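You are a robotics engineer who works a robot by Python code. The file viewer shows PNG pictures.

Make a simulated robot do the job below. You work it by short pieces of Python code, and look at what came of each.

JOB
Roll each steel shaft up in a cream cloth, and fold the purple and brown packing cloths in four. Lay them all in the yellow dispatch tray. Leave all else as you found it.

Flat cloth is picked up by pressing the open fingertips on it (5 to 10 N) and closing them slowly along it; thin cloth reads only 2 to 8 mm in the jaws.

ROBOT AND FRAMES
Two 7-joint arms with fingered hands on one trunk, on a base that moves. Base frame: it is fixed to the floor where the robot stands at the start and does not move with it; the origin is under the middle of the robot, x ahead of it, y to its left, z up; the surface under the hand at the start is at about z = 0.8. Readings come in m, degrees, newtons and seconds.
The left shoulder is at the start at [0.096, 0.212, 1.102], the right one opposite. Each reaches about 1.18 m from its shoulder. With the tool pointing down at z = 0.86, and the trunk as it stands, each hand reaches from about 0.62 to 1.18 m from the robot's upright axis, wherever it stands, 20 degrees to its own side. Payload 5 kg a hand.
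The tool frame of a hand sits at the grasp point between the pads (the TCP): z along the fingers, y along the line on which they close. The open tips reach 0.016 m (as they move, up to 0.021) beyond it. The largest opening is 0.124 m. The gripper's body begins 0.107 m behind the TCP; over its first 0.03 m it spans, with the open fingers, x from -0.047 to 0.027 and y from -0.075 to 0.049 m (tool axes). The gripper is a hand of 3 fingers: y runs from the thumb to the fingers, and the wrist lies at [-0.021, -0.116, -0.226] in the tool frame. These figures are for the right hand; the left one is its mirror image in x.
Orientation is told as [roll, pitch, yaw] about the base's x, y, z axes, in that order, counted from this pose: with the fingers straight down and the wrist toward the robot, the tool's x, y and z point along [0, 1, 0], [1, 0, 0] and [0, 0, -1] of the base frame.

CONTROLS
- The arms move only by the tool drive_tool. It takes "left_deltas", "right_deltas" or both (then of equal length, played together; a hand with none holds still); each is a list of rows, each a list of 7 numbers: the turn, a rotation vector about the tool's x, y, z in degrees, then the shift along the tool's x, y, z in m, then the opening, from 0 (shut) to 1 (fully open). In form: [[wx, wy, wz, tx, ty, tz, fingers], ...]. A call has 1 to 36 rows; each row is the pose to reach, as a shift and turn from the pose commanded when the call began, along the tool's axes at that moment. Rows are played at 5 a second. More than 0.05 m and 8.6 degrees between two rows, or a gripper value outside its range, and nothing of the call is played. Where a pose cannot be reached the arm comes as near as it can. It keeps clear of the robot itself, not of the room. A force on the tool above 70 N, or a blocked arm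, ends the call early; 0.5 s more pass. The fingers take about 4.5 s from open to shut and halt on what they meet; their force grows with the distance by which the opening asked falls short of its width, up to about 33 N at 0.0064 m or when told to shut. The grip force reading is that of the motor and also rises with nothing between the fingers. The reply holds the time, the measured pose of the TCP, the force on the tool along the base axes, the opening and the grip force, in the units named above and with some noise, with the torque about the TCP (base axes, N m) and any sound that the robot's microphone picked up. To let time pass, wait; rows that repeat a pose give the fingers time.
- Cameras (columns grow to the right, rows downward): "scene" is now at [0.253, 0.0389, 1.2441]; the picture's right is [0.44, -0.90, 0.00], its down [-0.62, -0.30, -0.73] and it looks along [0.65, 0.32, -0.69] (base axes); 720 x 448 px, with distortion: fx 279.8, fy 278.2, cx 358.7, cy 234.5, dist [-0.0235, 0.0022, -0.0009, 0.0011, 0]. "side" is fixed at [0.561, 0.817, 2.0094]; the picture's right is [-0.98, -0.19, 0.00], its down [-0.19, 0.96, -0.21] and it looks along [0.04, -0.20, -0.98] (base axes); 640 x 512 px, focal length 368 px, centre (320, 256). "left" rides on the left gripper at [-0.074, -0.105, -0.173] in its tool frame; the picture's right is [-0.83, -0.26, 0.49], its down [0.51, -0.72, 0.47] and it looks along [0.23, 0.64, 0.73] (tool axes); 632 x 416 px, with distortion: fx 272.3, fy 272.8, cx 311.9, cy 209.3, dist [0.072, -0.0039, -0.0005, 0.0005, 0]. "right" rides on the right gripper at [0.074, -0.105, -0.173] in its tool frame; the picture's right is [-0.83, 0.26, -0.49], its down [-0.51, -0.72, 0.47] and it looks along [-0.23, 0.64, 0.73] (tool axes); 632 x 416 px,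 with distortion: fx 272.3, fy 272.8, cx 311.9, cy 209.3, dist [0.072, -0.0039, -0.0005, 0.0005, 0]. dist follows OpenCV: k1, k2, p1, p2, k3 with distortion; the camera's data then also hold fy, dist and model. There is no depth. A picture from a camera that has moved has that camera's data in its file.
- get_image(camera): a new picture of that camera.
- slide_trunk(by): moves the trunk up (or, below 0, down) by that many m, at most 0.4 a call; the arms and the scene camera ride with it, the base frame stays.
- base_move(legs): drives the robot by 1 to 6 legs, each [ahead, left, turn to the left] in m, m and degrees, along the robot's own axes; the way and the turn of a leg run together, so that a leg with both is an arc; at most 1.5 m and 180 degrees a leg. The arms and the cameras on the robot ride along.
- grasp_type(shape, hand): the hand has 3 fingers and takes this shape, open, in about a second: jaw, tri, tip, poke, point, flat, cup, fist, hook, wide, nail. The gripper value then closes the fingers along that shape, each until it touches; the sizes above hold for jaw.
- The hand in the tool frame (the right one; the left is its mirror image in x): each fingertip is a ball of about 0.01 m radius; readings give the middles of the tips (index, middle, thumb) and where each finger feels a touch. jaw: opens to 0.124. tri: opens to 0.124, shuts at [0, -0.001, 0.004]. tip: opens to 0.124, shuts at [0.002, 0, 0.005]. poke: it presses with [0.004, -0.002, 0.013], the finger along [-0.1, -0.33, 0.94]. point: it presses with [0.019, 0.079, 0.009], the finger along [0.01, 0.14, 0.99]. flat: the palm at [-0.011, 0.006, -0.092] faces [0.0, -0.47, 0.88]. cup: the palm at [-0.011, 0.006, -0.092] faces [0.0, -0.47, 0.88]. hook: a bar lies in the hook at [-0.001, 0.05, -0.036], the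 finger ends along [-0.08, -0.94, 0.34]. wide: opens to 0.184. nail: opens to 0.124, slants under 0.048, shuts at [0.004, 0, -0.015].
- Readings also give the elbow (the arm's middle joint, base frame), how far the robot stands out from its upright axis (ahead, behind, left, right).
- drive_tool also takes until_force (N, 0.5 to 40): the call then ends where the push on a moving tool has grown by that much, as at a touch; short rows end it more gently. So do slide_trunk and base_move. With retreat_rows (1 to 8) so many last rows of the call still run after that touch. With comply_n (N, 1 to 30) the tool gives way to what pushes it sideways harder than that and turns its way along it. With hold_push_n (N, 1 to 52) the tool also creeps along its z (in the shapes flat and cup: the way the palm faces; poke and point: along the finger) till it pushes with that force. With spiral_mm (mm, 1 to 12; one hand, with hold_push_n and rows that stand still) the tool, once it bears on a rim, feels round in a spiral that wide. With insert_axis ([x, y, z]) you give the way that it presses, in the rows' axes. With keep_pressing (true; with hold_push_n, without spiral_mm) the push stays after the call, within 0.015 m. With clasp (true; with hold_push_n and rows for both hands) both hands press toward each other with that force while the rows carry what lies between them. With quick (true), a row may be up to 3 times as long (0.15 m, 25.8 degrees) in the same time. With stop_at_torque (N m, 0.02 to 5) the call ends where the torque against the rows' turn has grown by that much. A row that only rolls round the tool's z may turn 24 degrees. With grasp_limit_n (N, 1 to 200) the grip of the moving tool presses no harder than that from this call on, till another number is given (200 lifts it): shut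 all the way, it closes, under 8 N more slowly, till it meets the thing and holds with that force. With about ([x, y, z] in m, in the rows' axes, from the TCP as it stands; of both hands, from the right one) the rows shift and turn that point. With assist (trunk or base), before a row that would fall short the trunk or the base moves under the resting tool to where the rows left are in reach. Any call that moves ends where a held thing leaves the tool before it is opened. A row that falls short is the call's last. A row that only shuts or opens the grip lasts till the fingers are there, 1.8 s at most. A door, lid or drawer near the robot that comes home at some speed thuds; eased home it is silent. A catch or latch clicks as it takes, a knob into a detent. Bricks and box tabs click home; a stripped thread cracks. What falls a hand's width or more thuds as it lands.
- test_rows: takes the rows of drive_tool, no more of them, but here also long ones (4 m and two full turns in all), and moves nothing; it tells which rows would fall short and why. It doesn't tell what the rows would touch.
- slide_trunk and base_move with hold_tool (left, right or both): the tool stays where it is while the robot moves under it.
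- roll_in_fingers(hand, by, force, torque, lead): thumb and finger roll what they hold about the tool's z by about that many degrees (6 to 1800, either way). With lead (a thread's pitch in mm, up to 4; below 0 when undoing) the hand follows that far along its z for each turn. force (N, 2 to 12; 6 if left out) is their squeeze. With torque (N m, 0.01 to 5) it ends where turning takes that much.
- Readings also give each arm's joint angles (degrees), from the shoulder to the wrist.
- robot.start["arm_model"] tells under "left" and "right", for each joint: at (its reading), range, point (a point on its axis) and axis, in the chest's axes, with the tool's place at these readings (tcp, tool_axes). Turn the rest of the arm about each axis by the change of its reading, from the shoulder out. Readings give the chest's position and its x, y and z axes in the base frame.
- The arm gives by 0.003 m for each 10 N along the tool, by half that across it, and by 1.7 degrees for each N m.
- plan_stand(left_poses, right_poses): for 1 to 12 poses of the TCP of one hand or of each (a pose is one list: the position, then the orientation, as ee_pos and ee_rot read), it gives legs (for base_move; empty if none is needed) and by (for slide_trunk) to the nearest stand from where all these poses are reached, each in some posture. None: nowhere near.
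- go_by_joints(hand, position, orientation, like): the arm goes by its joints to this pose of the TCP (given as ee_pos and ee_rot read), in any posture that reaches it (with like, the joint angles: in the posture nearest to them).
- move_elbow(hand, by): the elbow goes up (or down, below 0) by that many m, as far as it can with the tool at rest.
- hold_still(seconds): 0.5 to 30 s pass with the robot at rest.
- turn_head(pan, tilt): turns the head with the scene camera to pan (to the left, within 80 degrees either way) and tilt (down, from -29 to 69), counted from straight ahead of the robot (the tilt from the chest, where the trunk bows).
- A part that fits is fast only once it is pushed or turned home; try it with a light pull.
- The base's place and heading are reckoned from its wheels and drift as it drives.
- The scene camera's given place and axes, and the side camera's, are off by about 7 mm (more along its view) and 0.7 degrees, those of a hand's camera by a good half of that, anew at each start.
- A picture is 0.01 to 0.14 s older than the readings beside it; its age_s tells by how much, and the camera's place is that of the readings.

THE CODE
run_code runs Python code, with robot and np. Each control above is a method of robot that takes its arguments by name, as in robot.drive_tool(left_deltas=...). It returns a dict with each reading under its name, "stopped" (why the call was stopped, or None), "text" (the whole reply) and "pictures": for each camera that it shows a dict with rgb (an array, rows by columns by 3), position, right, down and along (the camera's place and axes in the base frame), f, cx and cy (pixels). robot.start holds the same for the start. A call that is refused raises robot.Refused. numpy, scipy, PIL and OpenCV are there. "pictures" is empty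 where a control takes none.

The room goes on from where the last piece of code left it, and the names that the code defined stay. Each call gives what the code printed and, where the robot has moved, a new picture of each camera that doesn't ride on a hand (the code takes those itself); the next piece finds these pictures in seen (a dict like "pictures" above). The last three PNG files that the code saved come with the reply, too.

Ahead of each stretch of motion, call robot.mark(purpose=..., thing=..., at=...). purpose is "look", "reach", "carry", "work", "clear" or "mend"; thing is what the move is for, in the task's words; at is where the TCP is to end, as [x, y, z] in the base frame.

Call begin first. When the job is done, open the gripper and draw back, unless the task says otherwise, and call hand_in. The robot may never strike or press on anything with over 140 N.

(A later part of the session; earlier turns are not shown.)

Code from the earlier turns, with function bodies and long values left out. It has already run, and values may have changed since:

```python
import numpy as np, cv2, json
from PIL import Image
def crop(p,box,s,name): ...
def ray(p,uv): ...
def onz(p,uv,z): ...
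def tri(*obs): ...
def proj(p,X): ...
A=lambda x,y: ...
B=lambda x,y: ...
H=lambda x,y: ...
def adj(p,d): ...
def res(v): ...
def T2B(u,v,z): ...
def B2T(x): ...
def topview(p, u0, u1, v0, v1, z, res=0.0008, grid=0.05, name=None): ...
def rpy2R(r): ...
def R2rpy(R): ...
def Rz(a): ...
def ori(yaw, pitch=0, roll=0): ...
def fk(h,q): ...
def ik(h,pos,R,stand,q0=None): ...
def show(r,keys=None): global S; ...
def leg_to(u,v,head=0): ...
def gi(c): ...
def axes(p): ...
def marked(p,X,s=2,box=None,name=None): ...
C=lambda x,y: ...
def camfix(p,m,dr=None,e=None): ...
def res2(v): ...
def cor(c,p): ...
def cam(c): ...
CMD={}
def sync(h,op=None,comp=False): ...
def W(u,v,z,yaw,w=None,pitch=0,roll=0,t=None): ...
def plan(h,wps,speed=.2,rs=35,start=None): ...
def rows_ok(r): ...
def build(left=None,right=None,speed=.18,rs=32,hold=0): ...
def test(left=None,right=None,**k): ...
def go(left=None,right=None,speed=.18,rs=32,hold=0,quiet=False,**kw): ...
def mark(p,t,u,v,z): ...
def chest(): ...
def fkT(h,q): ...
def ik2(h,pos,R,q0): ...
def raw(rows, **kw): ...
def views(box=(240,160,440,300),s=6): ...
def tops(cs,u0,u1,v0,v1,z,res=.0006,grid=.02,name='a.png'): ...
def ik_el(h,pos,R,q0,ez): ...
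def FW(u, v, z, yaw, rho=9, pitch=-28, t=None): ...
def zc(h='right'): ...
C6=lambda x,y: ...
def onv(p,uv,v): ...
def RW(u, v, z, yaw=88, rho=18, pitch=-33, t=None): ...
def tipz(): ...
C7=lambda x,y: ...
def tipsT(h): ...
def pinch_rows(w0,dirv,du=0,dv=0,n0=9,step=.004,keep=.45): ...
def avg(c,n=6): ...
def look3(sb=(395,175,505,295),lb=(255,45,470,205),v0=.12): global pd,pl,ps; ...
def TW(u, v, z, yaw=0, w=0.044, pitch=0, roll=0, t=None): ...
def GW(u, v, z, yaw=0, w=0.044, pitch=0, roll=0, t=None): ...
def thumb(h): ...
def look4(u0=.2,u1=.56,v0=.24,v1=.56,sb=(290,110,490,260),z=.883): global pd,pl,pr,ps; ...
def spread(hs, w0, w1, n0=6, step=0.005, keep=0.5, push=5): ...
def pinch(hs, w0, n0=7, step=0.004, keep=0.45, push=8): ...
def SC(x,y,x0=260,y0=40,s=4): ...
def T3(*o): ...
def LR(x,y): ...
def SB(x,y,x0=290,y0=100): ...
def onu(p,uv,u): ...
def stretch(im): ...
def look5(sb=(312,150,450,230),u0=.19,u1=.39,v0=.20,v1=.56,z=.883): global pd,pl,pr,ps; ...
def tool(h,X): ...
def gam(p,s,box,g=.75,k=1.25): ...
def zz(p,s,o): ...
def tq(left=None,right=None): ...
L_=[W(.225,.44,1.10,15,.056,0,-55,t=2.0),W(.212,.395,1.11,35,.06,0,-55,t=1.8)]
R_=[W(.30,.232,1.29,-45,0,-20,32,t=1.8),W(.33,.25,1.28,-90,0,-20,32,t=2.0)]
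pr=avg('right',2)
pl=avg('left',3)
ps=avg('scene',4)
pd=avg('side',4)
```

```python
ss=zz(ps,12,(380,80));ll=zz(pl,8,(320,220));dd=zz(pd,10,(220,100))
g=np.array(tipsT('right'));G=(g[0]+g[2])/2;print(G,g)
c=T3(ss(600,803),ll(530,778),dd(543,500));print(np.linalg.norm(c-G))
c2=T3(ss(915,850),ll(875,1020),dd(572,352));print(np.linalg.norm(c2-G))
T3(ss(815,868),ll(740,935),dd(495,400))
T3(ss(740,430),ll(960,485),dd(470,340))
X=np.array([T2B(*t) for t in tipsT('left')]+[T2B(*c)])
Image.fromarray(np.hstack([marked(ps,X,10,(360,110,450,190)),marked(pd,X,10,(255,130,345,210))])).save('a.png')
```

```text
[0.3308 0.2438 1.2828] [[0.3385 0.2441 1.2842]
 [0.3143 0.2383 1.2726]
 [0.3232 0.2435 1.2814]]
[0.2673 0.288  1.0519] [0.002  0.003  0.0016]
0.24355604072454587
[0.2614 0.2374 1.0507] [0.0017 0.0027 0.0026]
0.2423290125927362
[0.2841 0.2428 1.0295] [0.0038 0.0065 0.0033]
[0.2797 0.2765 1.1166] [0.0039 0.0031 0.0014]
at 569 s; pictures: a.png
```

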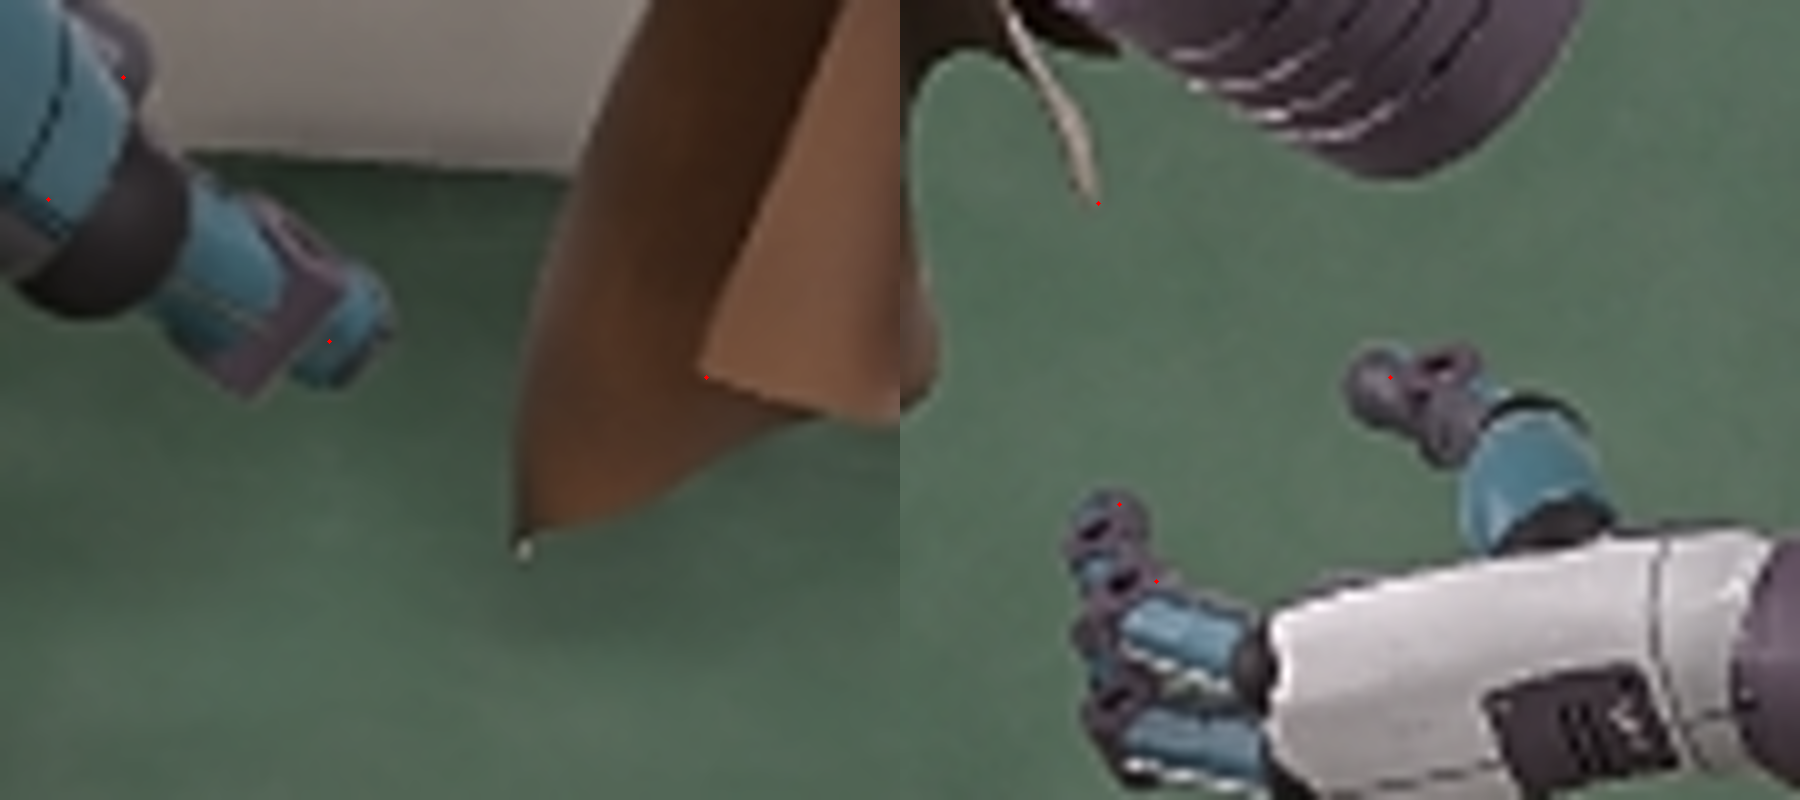

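```python
P=np.array([.2745,.2710,1.0675]);zt=np.array([.383,-.821,-.42])
L_=[W(*(P-.05*zt),26,.036,0,-64,t=1.3),W(*P,25,.034,0,-65,t=1.1)]
print(tq(L_))
go(left=L_,hold=1)
print(tipsT('left'))
pl=avg('left',2);ps=avg('scene',3);pd=avg('side',3)
Image.fromarray(np.hstack([gam(ps,9,(390,80,490,180),.7,1.2),gam(pd,9,(220,100,320,200),.7,1.2)])).save('a.png')
Image.fromarray(gam(pl,7,(240,170,440,370),.7,1.2)).save('b.png')
```

```text
12 every row is in reach
t 571.7 stopped: None
left T [0.2736 0.2703 1.0713] rot [-64.9      0.8     25.0798] F [-0.6, 0.2, 0.4] w 0.034 gf 0.0 q [84.6, 33.2, -68.0, 122.4, 10.9, -65.3, 135.1] el [-0.0237  0.8308  1.038 ]
right T [0.328  0.2496 1.2801] rot [ 32.2    -20.     -88.5202] F [-0.2, 0.6, -0.3] w 0.0 gf 33.1 q [153.1, 21.5, -116.2, 101.4, 70.6, -115.3, 156.9] el [-0.0046  0.028   1.5081]
   left joints allow a turn about the tool's z of [350.0, -90.0]
[[0.3018 0.2731 1.0765]
 [0.2968 0.2842 1.0543]
 [0.2494 0.2554 1.0696]]
at 572 s; pictures: scene, side, a.png, b.png
```

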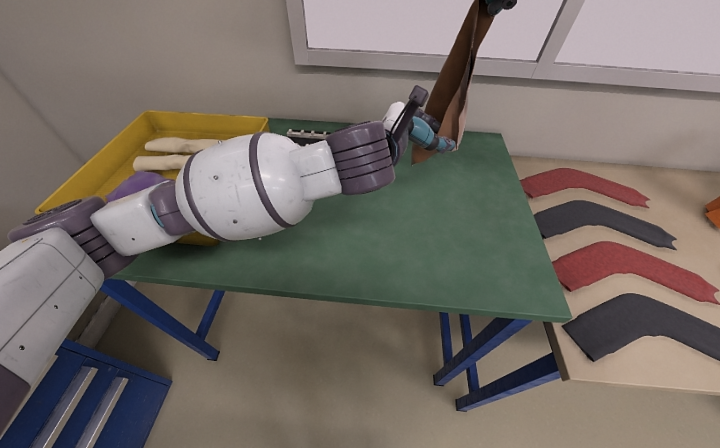

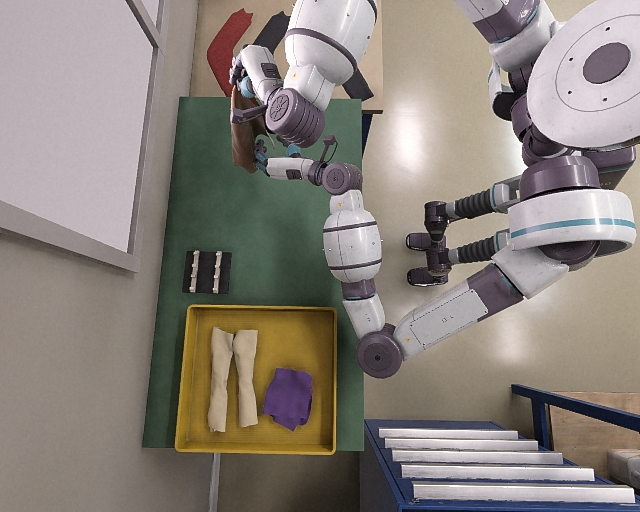

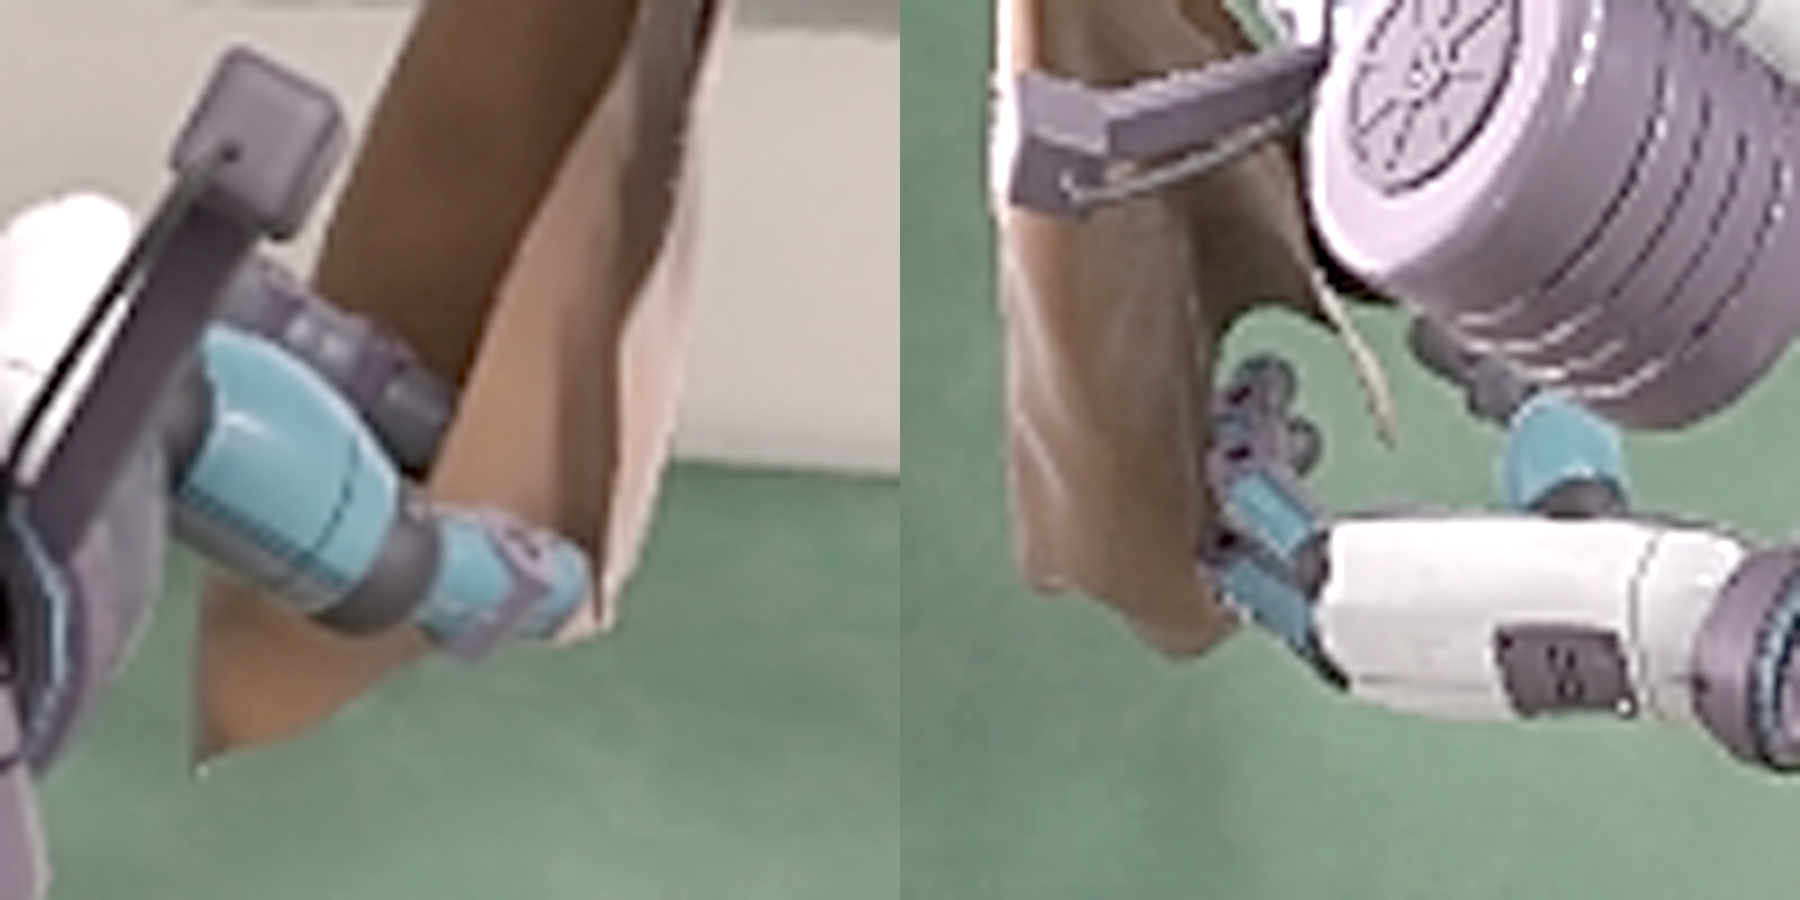

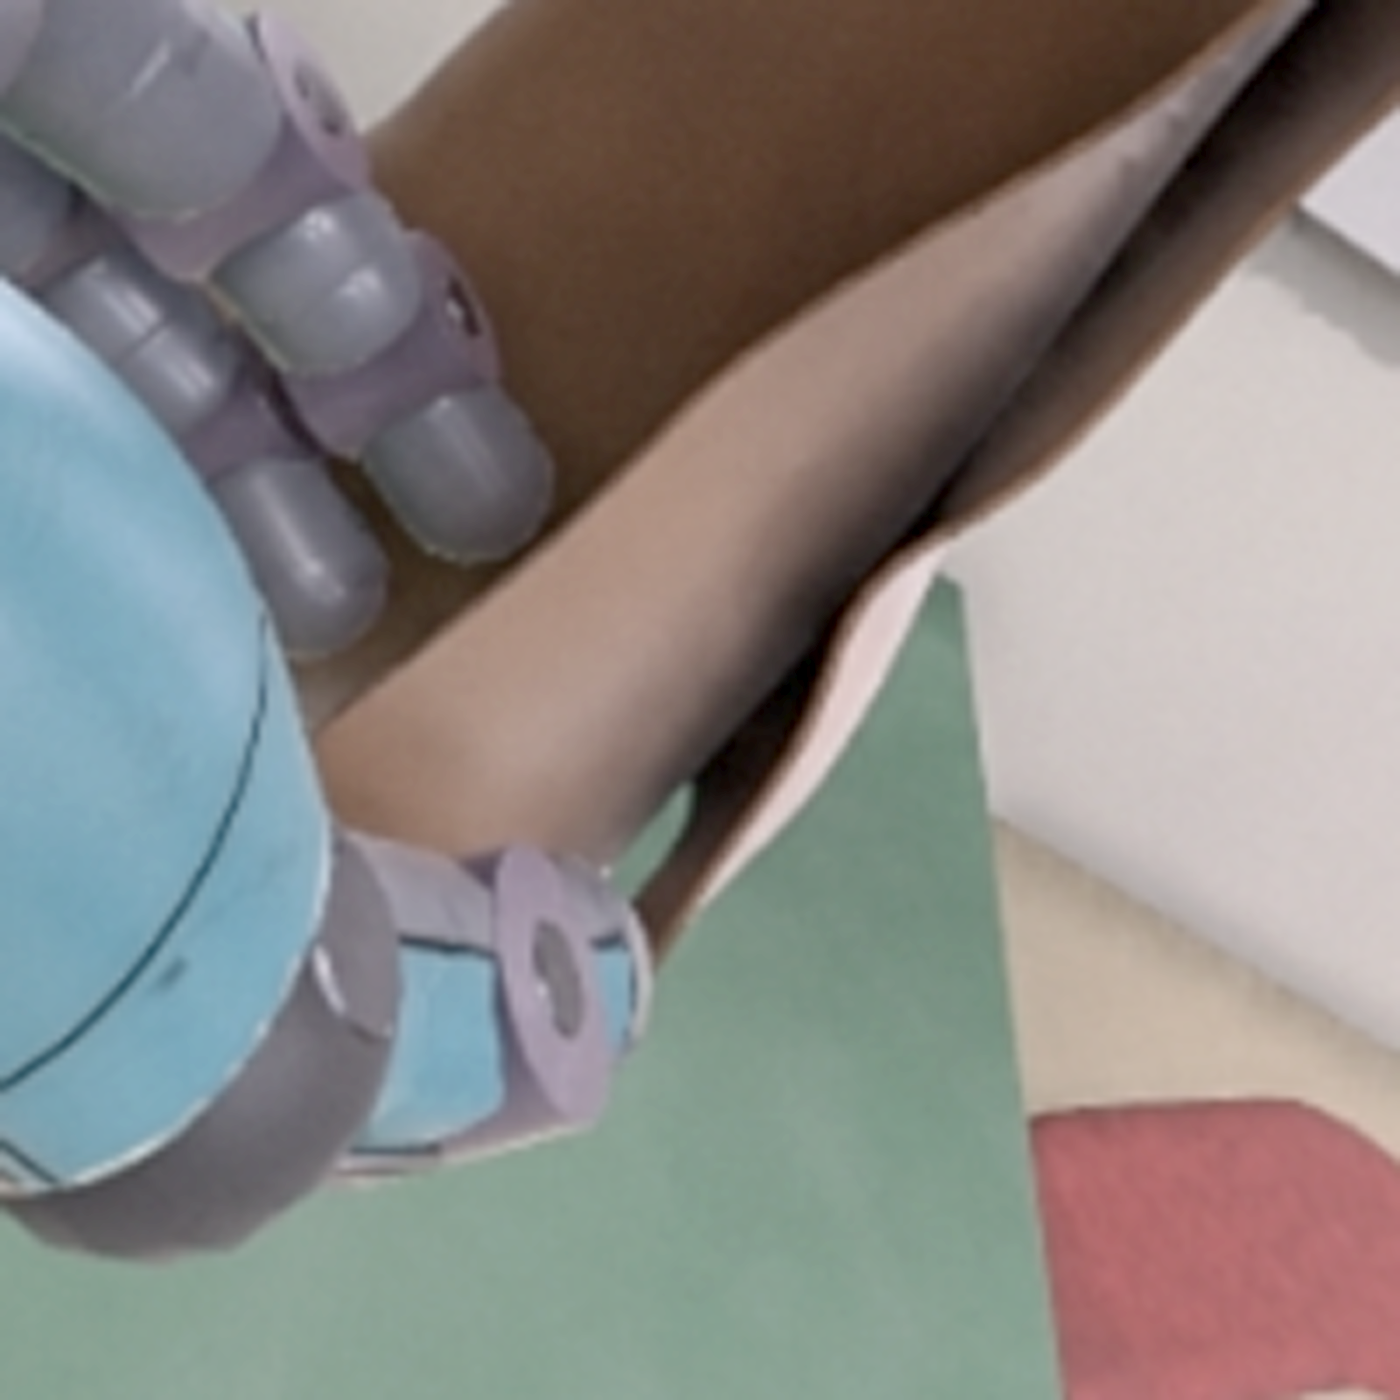

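```python
go(left=[W(.2755,.2685,1.0665,25,0,0,-65,t=1.4)],hold=3)
print(tipsT('left'))
pl=avg('left',2);ps=avg('scene',3);pd=avg('side',3)
Image.fromarray(np.hstack([gam(ps,9,(390,80,490,180),.7,1.2),gam(pd,9,(220,100,320,200),.7,1.2)])).save('a.png')
Image.fromarray(gam(pl,7,(240,170,440,370),.7,1.2)).save('b.png')
```

```text
t 575.8 stopped: None
left T [0.2738 0.2681 1.0701] rot [-64.9      0.8     25.0798] F [-0.2, 0.0, 0.3] w 0.0038 gf 32.7 q [84.5, 33.0, -68.0, 122.3, 10.8, -65.4, 135.0] el [-0.0231  0.8289  1.0373]
right T [0.3281 0.2494 1.2798] rot [ 32.2    -20.     -88.5202] F [0.3, 0.4, -0.5] w 0.0 gf 32.6 q [153.1, 21.5, -116.2, 101.4, 70.6, -115.3, 156.9] el [-0.0046  0.028   1.5081]
   left_mean force [-0.33, -0.01, 0.3]
   right_mean force [-0.07, 0.45, -0.49]
   left joints allow a turn about the tool's z of [350.0, -90.0]
[[0.2854 0.2668 1.0741]
 [0.2786 0.2746 1.0553]
 [0.2705 0.2652 1.0692]]
at 577 s; pictures: scene, side, a.png, b.png
```

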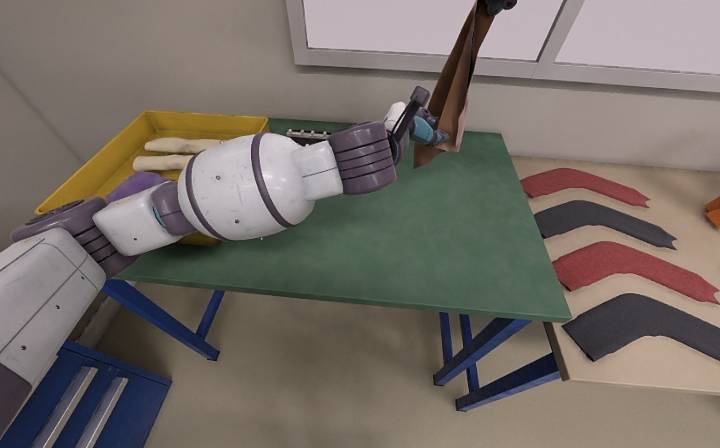

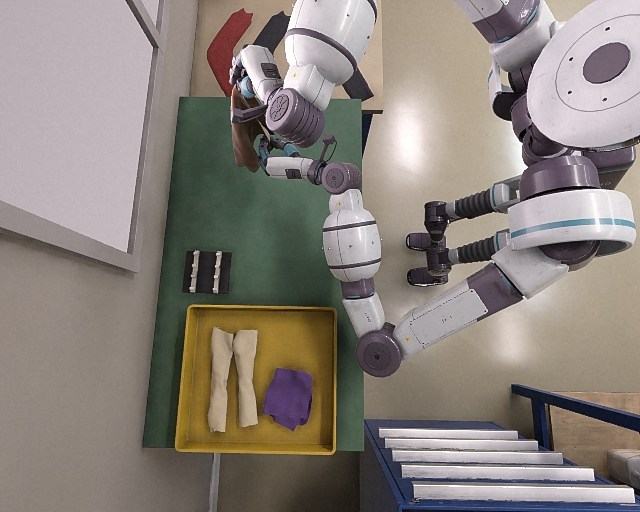

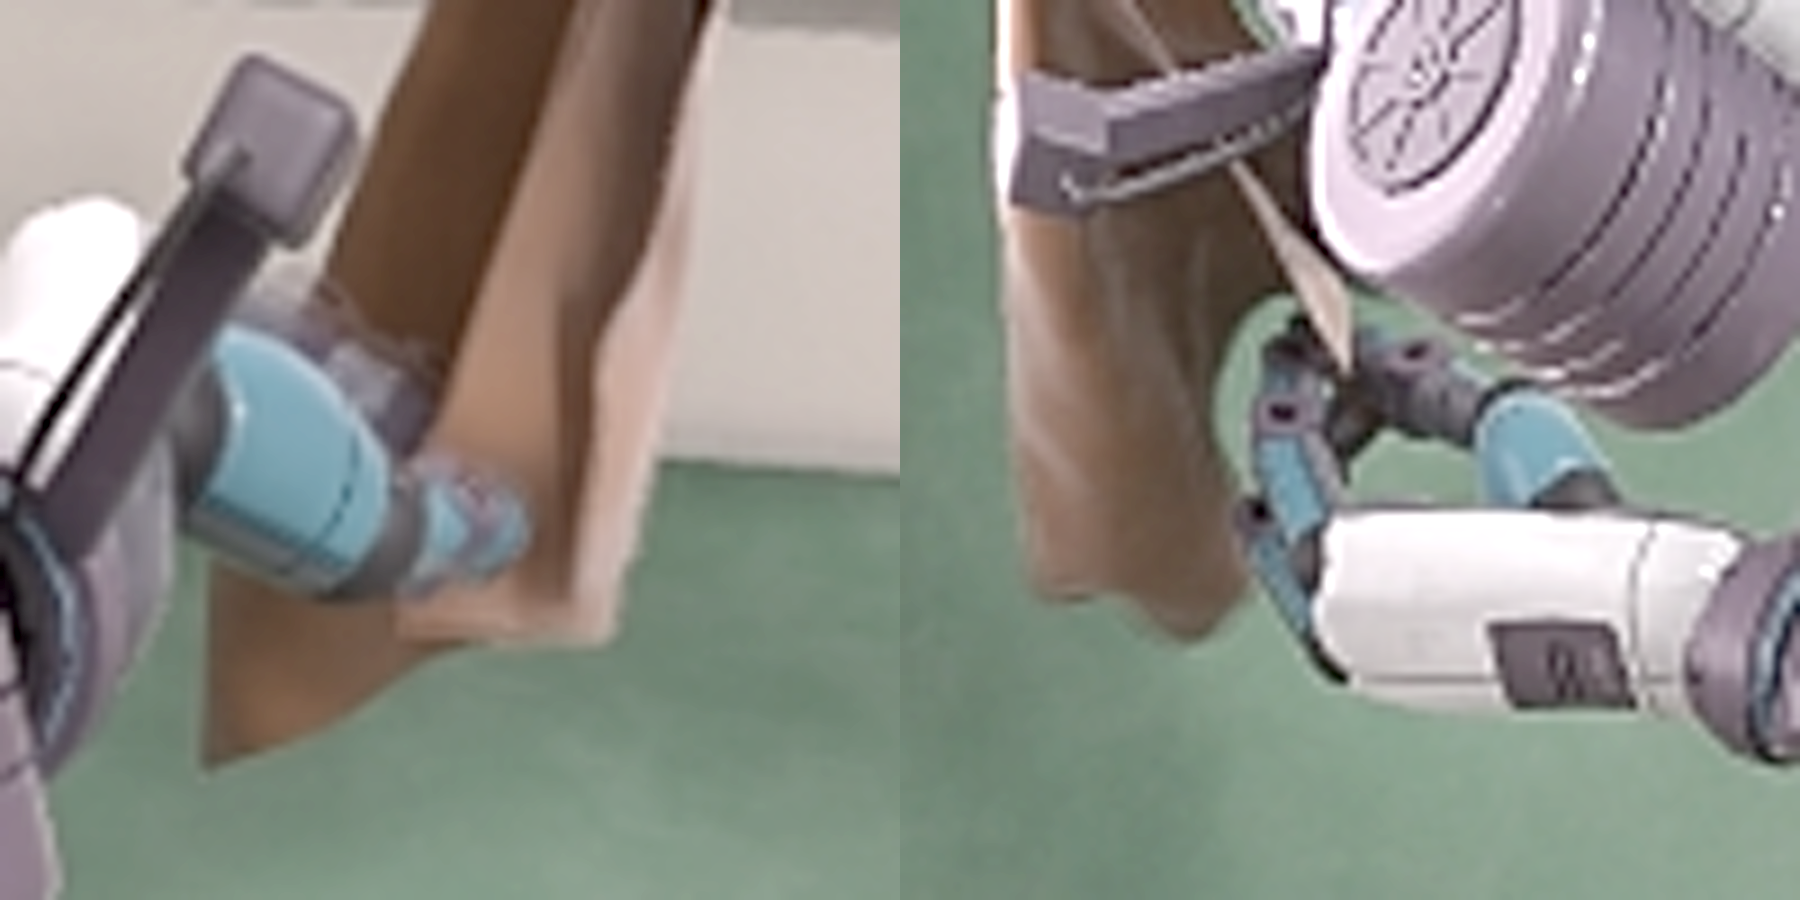

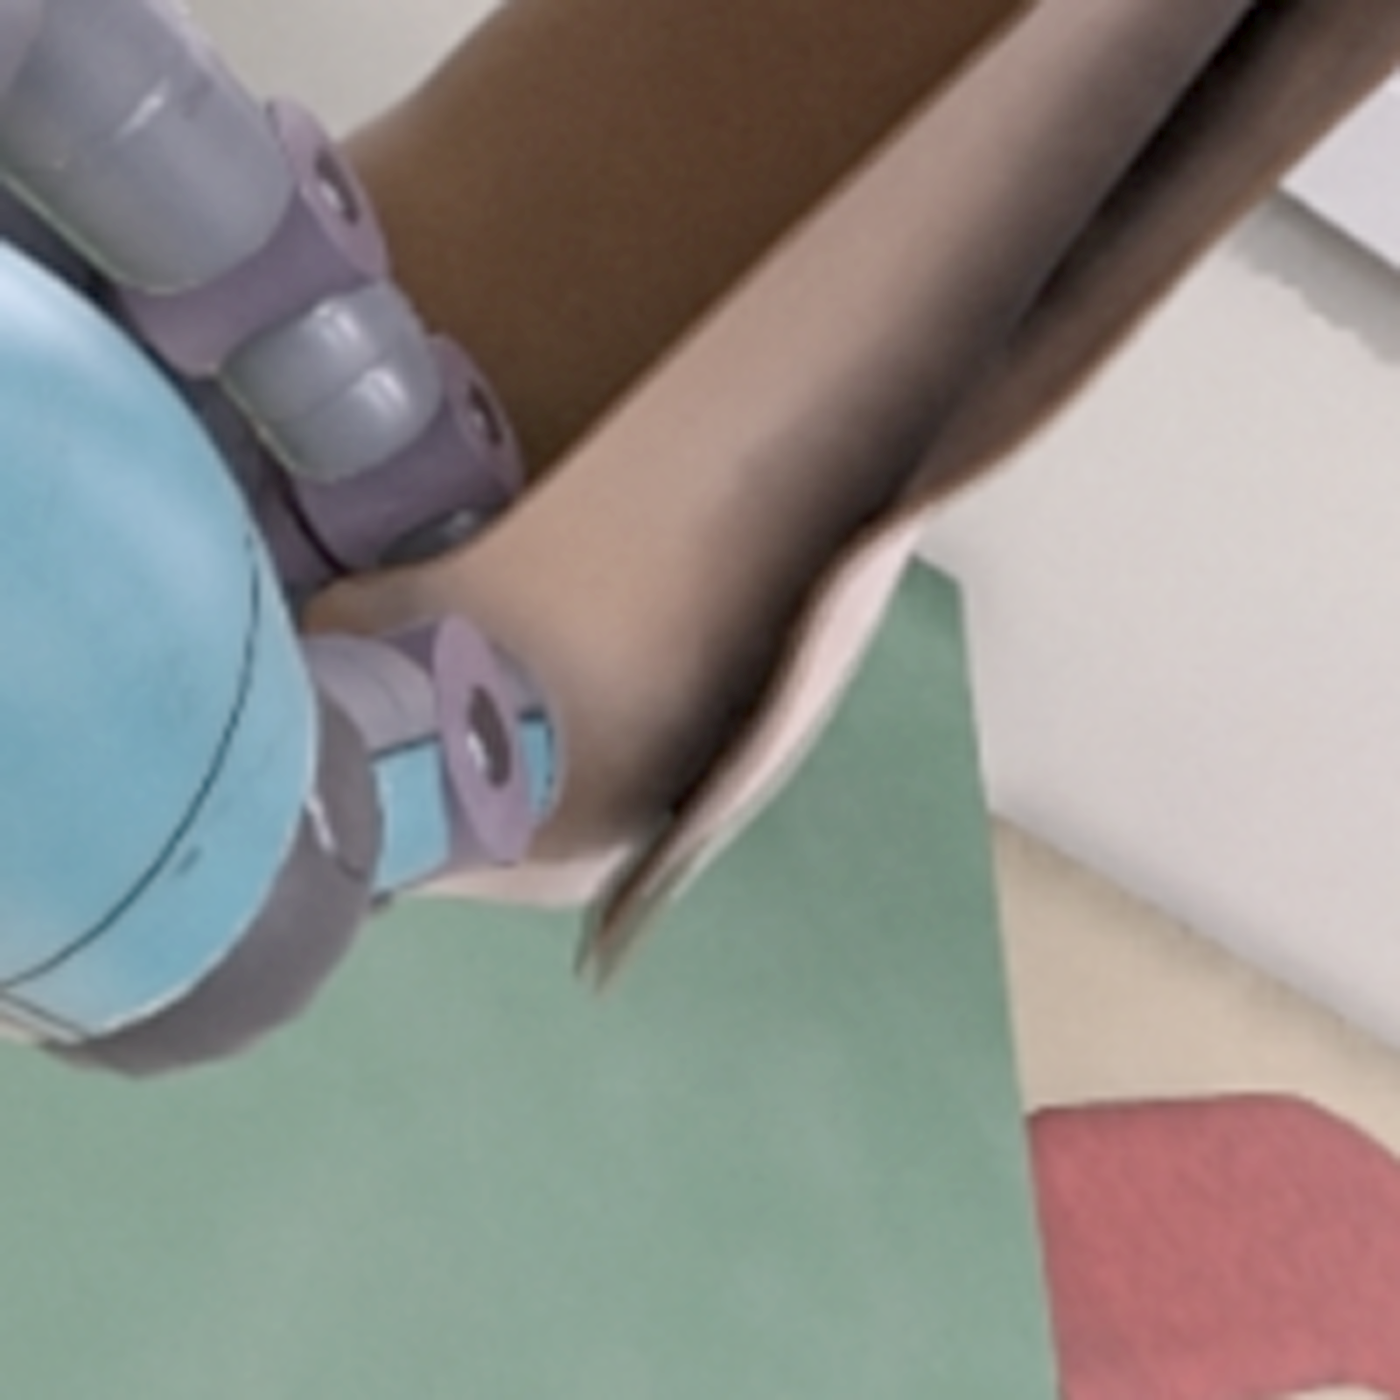

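```python
mark('work','brown packing cloth',.16,.478,1.19)
R_=[W(.285,.255,1.258,-52,0,-14,30,t=1.7),W(.22,.26,1.222,-16,0,-6,25,t=1.6),W(.16,.262,1.19,0,0,0,20,t=1.7)]
L_=[W(.250,.366,1.088,17,0,0,-55,t=1.7),W(.205,.446,1.133,7,0,0,-38,t=1.6),W(.16,.479,1.19,0,0,0,-20,t=1.7)]
print(tq(L_,R_))
rows,_=build(L_,R_)
P_={h:np.array([CMD[h][0]+CMD[h][1]@r[3:6] for r in rows[h]]) for h in rows};print(np.round(np.linalg.norm(P_['left']-P_['right'],axis=1),3))
```

```text
25 every row is in reach
[0.219 0.217 0.215 0.213 0.211 0.209 0.207 0.206 0.206 0.205 0.204 0.204 0.205 0.205 0.206 0.207 0.207 0.208 0.209 0.21  0.212 0.213 0.215 0.216
 0.217]
at 577 s; pictures: scene, side
```

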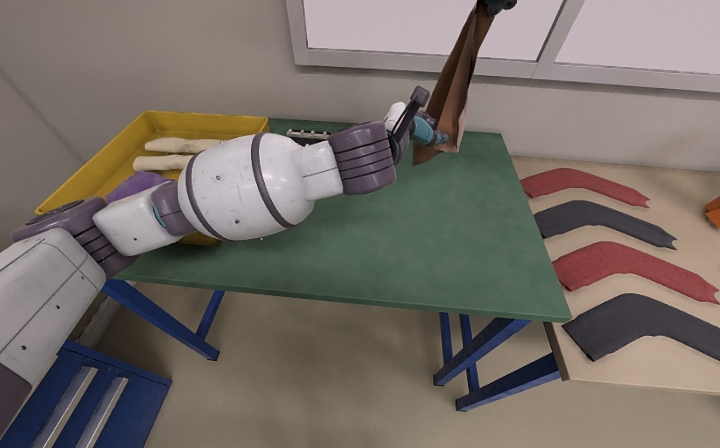

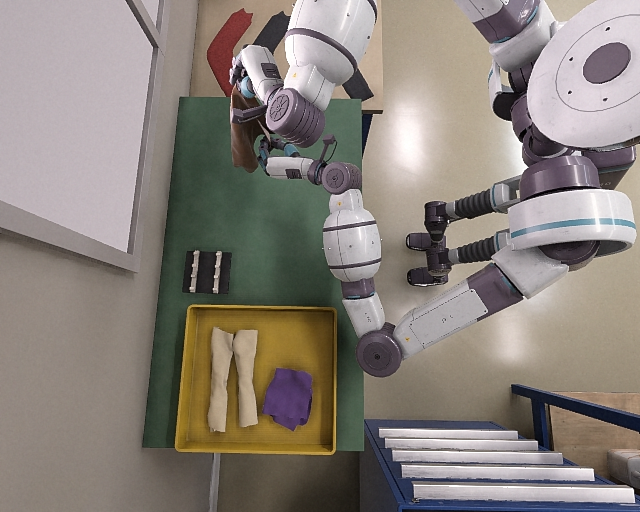

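```python
L_[-1]=W(.16,.476,1.19,0,0,0,-20,t=1.7)
go(left=L_,right=R_,hold=2)
print(tipsT('left'),tipsT('right'))
pl=avg('left',2);pr=avg('right',2);ps=avg('scene',3);pd=avg('side',3)
Image.fromarray(gam(ps,5,(260,20,540,270),.7,1.2)).save('a.png')
Image.fromarray(np.hstack([gam(pl,3,(250,130,550,416),.8,1.1),gam(pr,3,(80,130,380,416),.8,1.1)])).save('b.png')
```

```text
t 585.3 stopped: None
left T [0.1601 0.4759 1.1935] rot [-20.3      0.5      0.0798] F [0.2, -0.4, -0.6] w 0.0005 gf 32.8 q [117.6, 56.0, -69.1, 129.8, 73.6, -79.1, 81.2] el [-0.0925  0.9744  1.267 ]
right T [0.1574 0.2559 1.1902] rot [19.9     0.      1.3798] F [0.1, 0.4, -0.1] w 0.0 gf 32.7 q [148.3, 62.5, -104.7, 130.6, 80.2, -61.3, 79.6] el [-0.1602 -0.2355  1.3741]
   left_mean force [-0.22, -0.15, -0.41]
   right_mean force [-0.12, 0.56, -0.23]
   left joints allow a turn about the tool's z of [240.0, -100.0]
   right joints allow a turn about the tool's z of [140.0, -230.0]
!! off right [-0.0015 -0.0065  0.0002] 1.3834234586627818
[[0.17   0.471  1.1911]
 [0.1686 0.4897 1.1841]
 [0.1576 0.478  1.1914]] [[0.1631 0.267  1.1896]
 [0.1646 0.2406 1.1825]
 [0.1627 0.2514 1.1902]]
at 586 s; pictures: scene, side, a.png, b.png
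```

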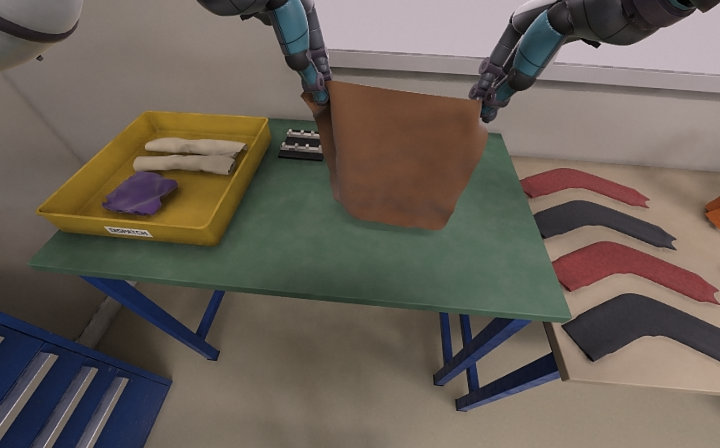

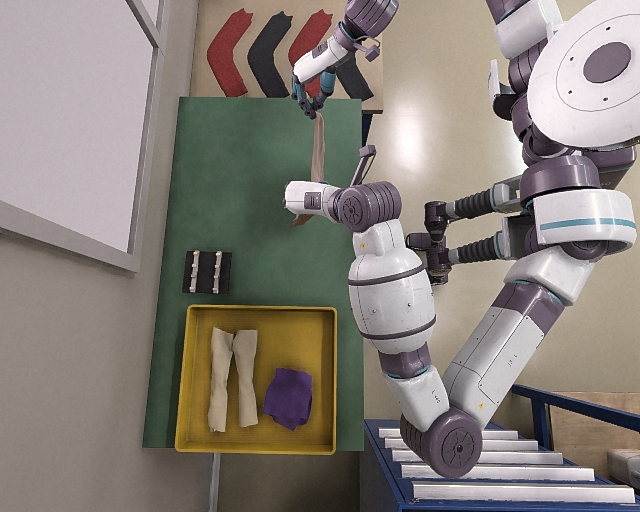

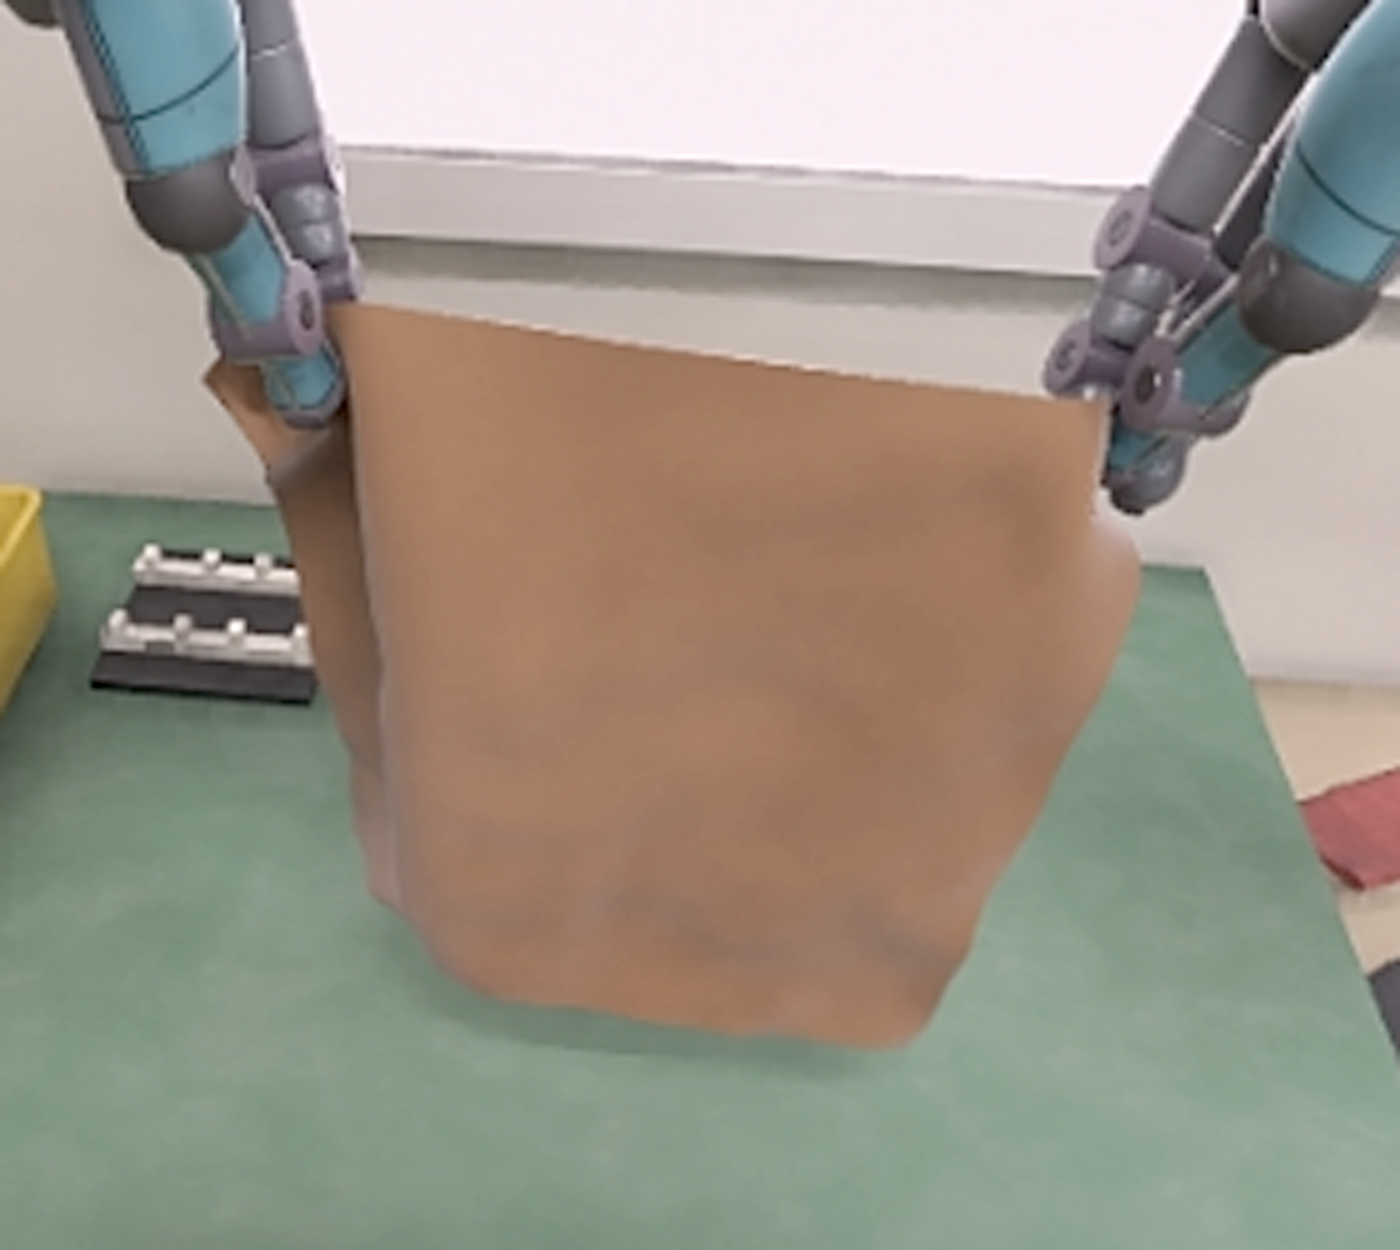

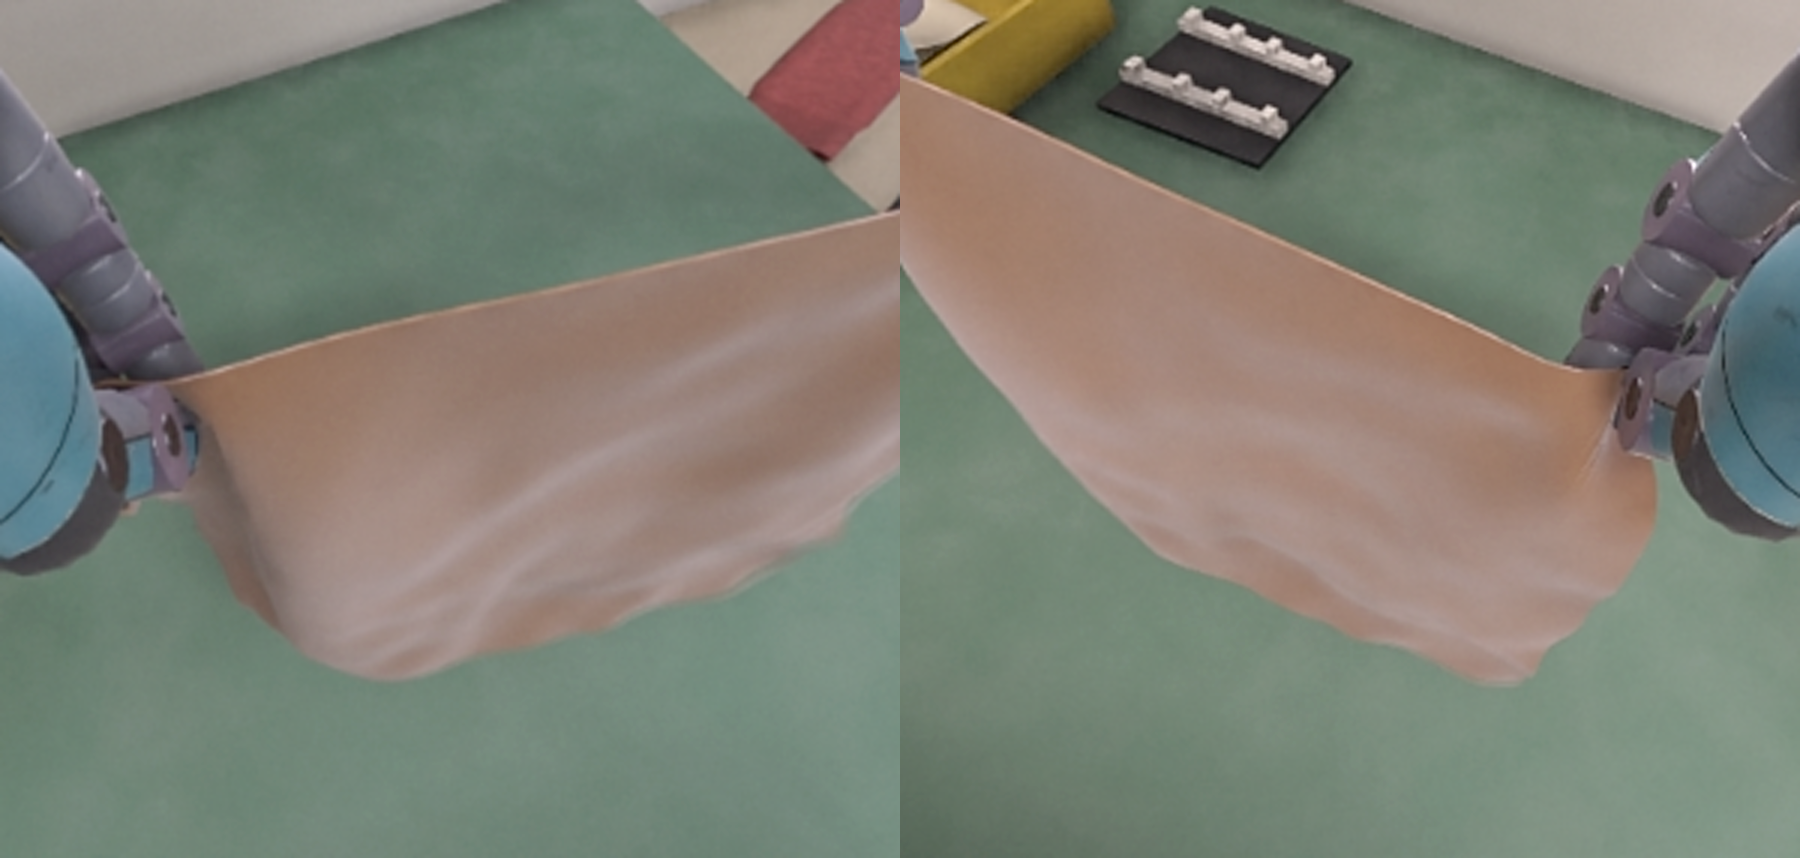

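```python
pl=avg('left',3);pr=avg('right',3);ps=avg('scene',4);pd=avg('side',4)
Image.fromarray(gam(ps,7,(290,70,500,245),.7,1.2)).save('a.png')
Image.fromarray(np.hstack([gam(pl,3,(250,200,600,416),.8,1.2),gam(pr,3,(80,200,380,416),.8,1.2)])).save('b.png')
Image.fromarray(gam(pd,8,(270,90,360,245),.7,1.2)).save('c.png')
```

```text
at 586 s; pictures: a.png, b.png, c.png
```

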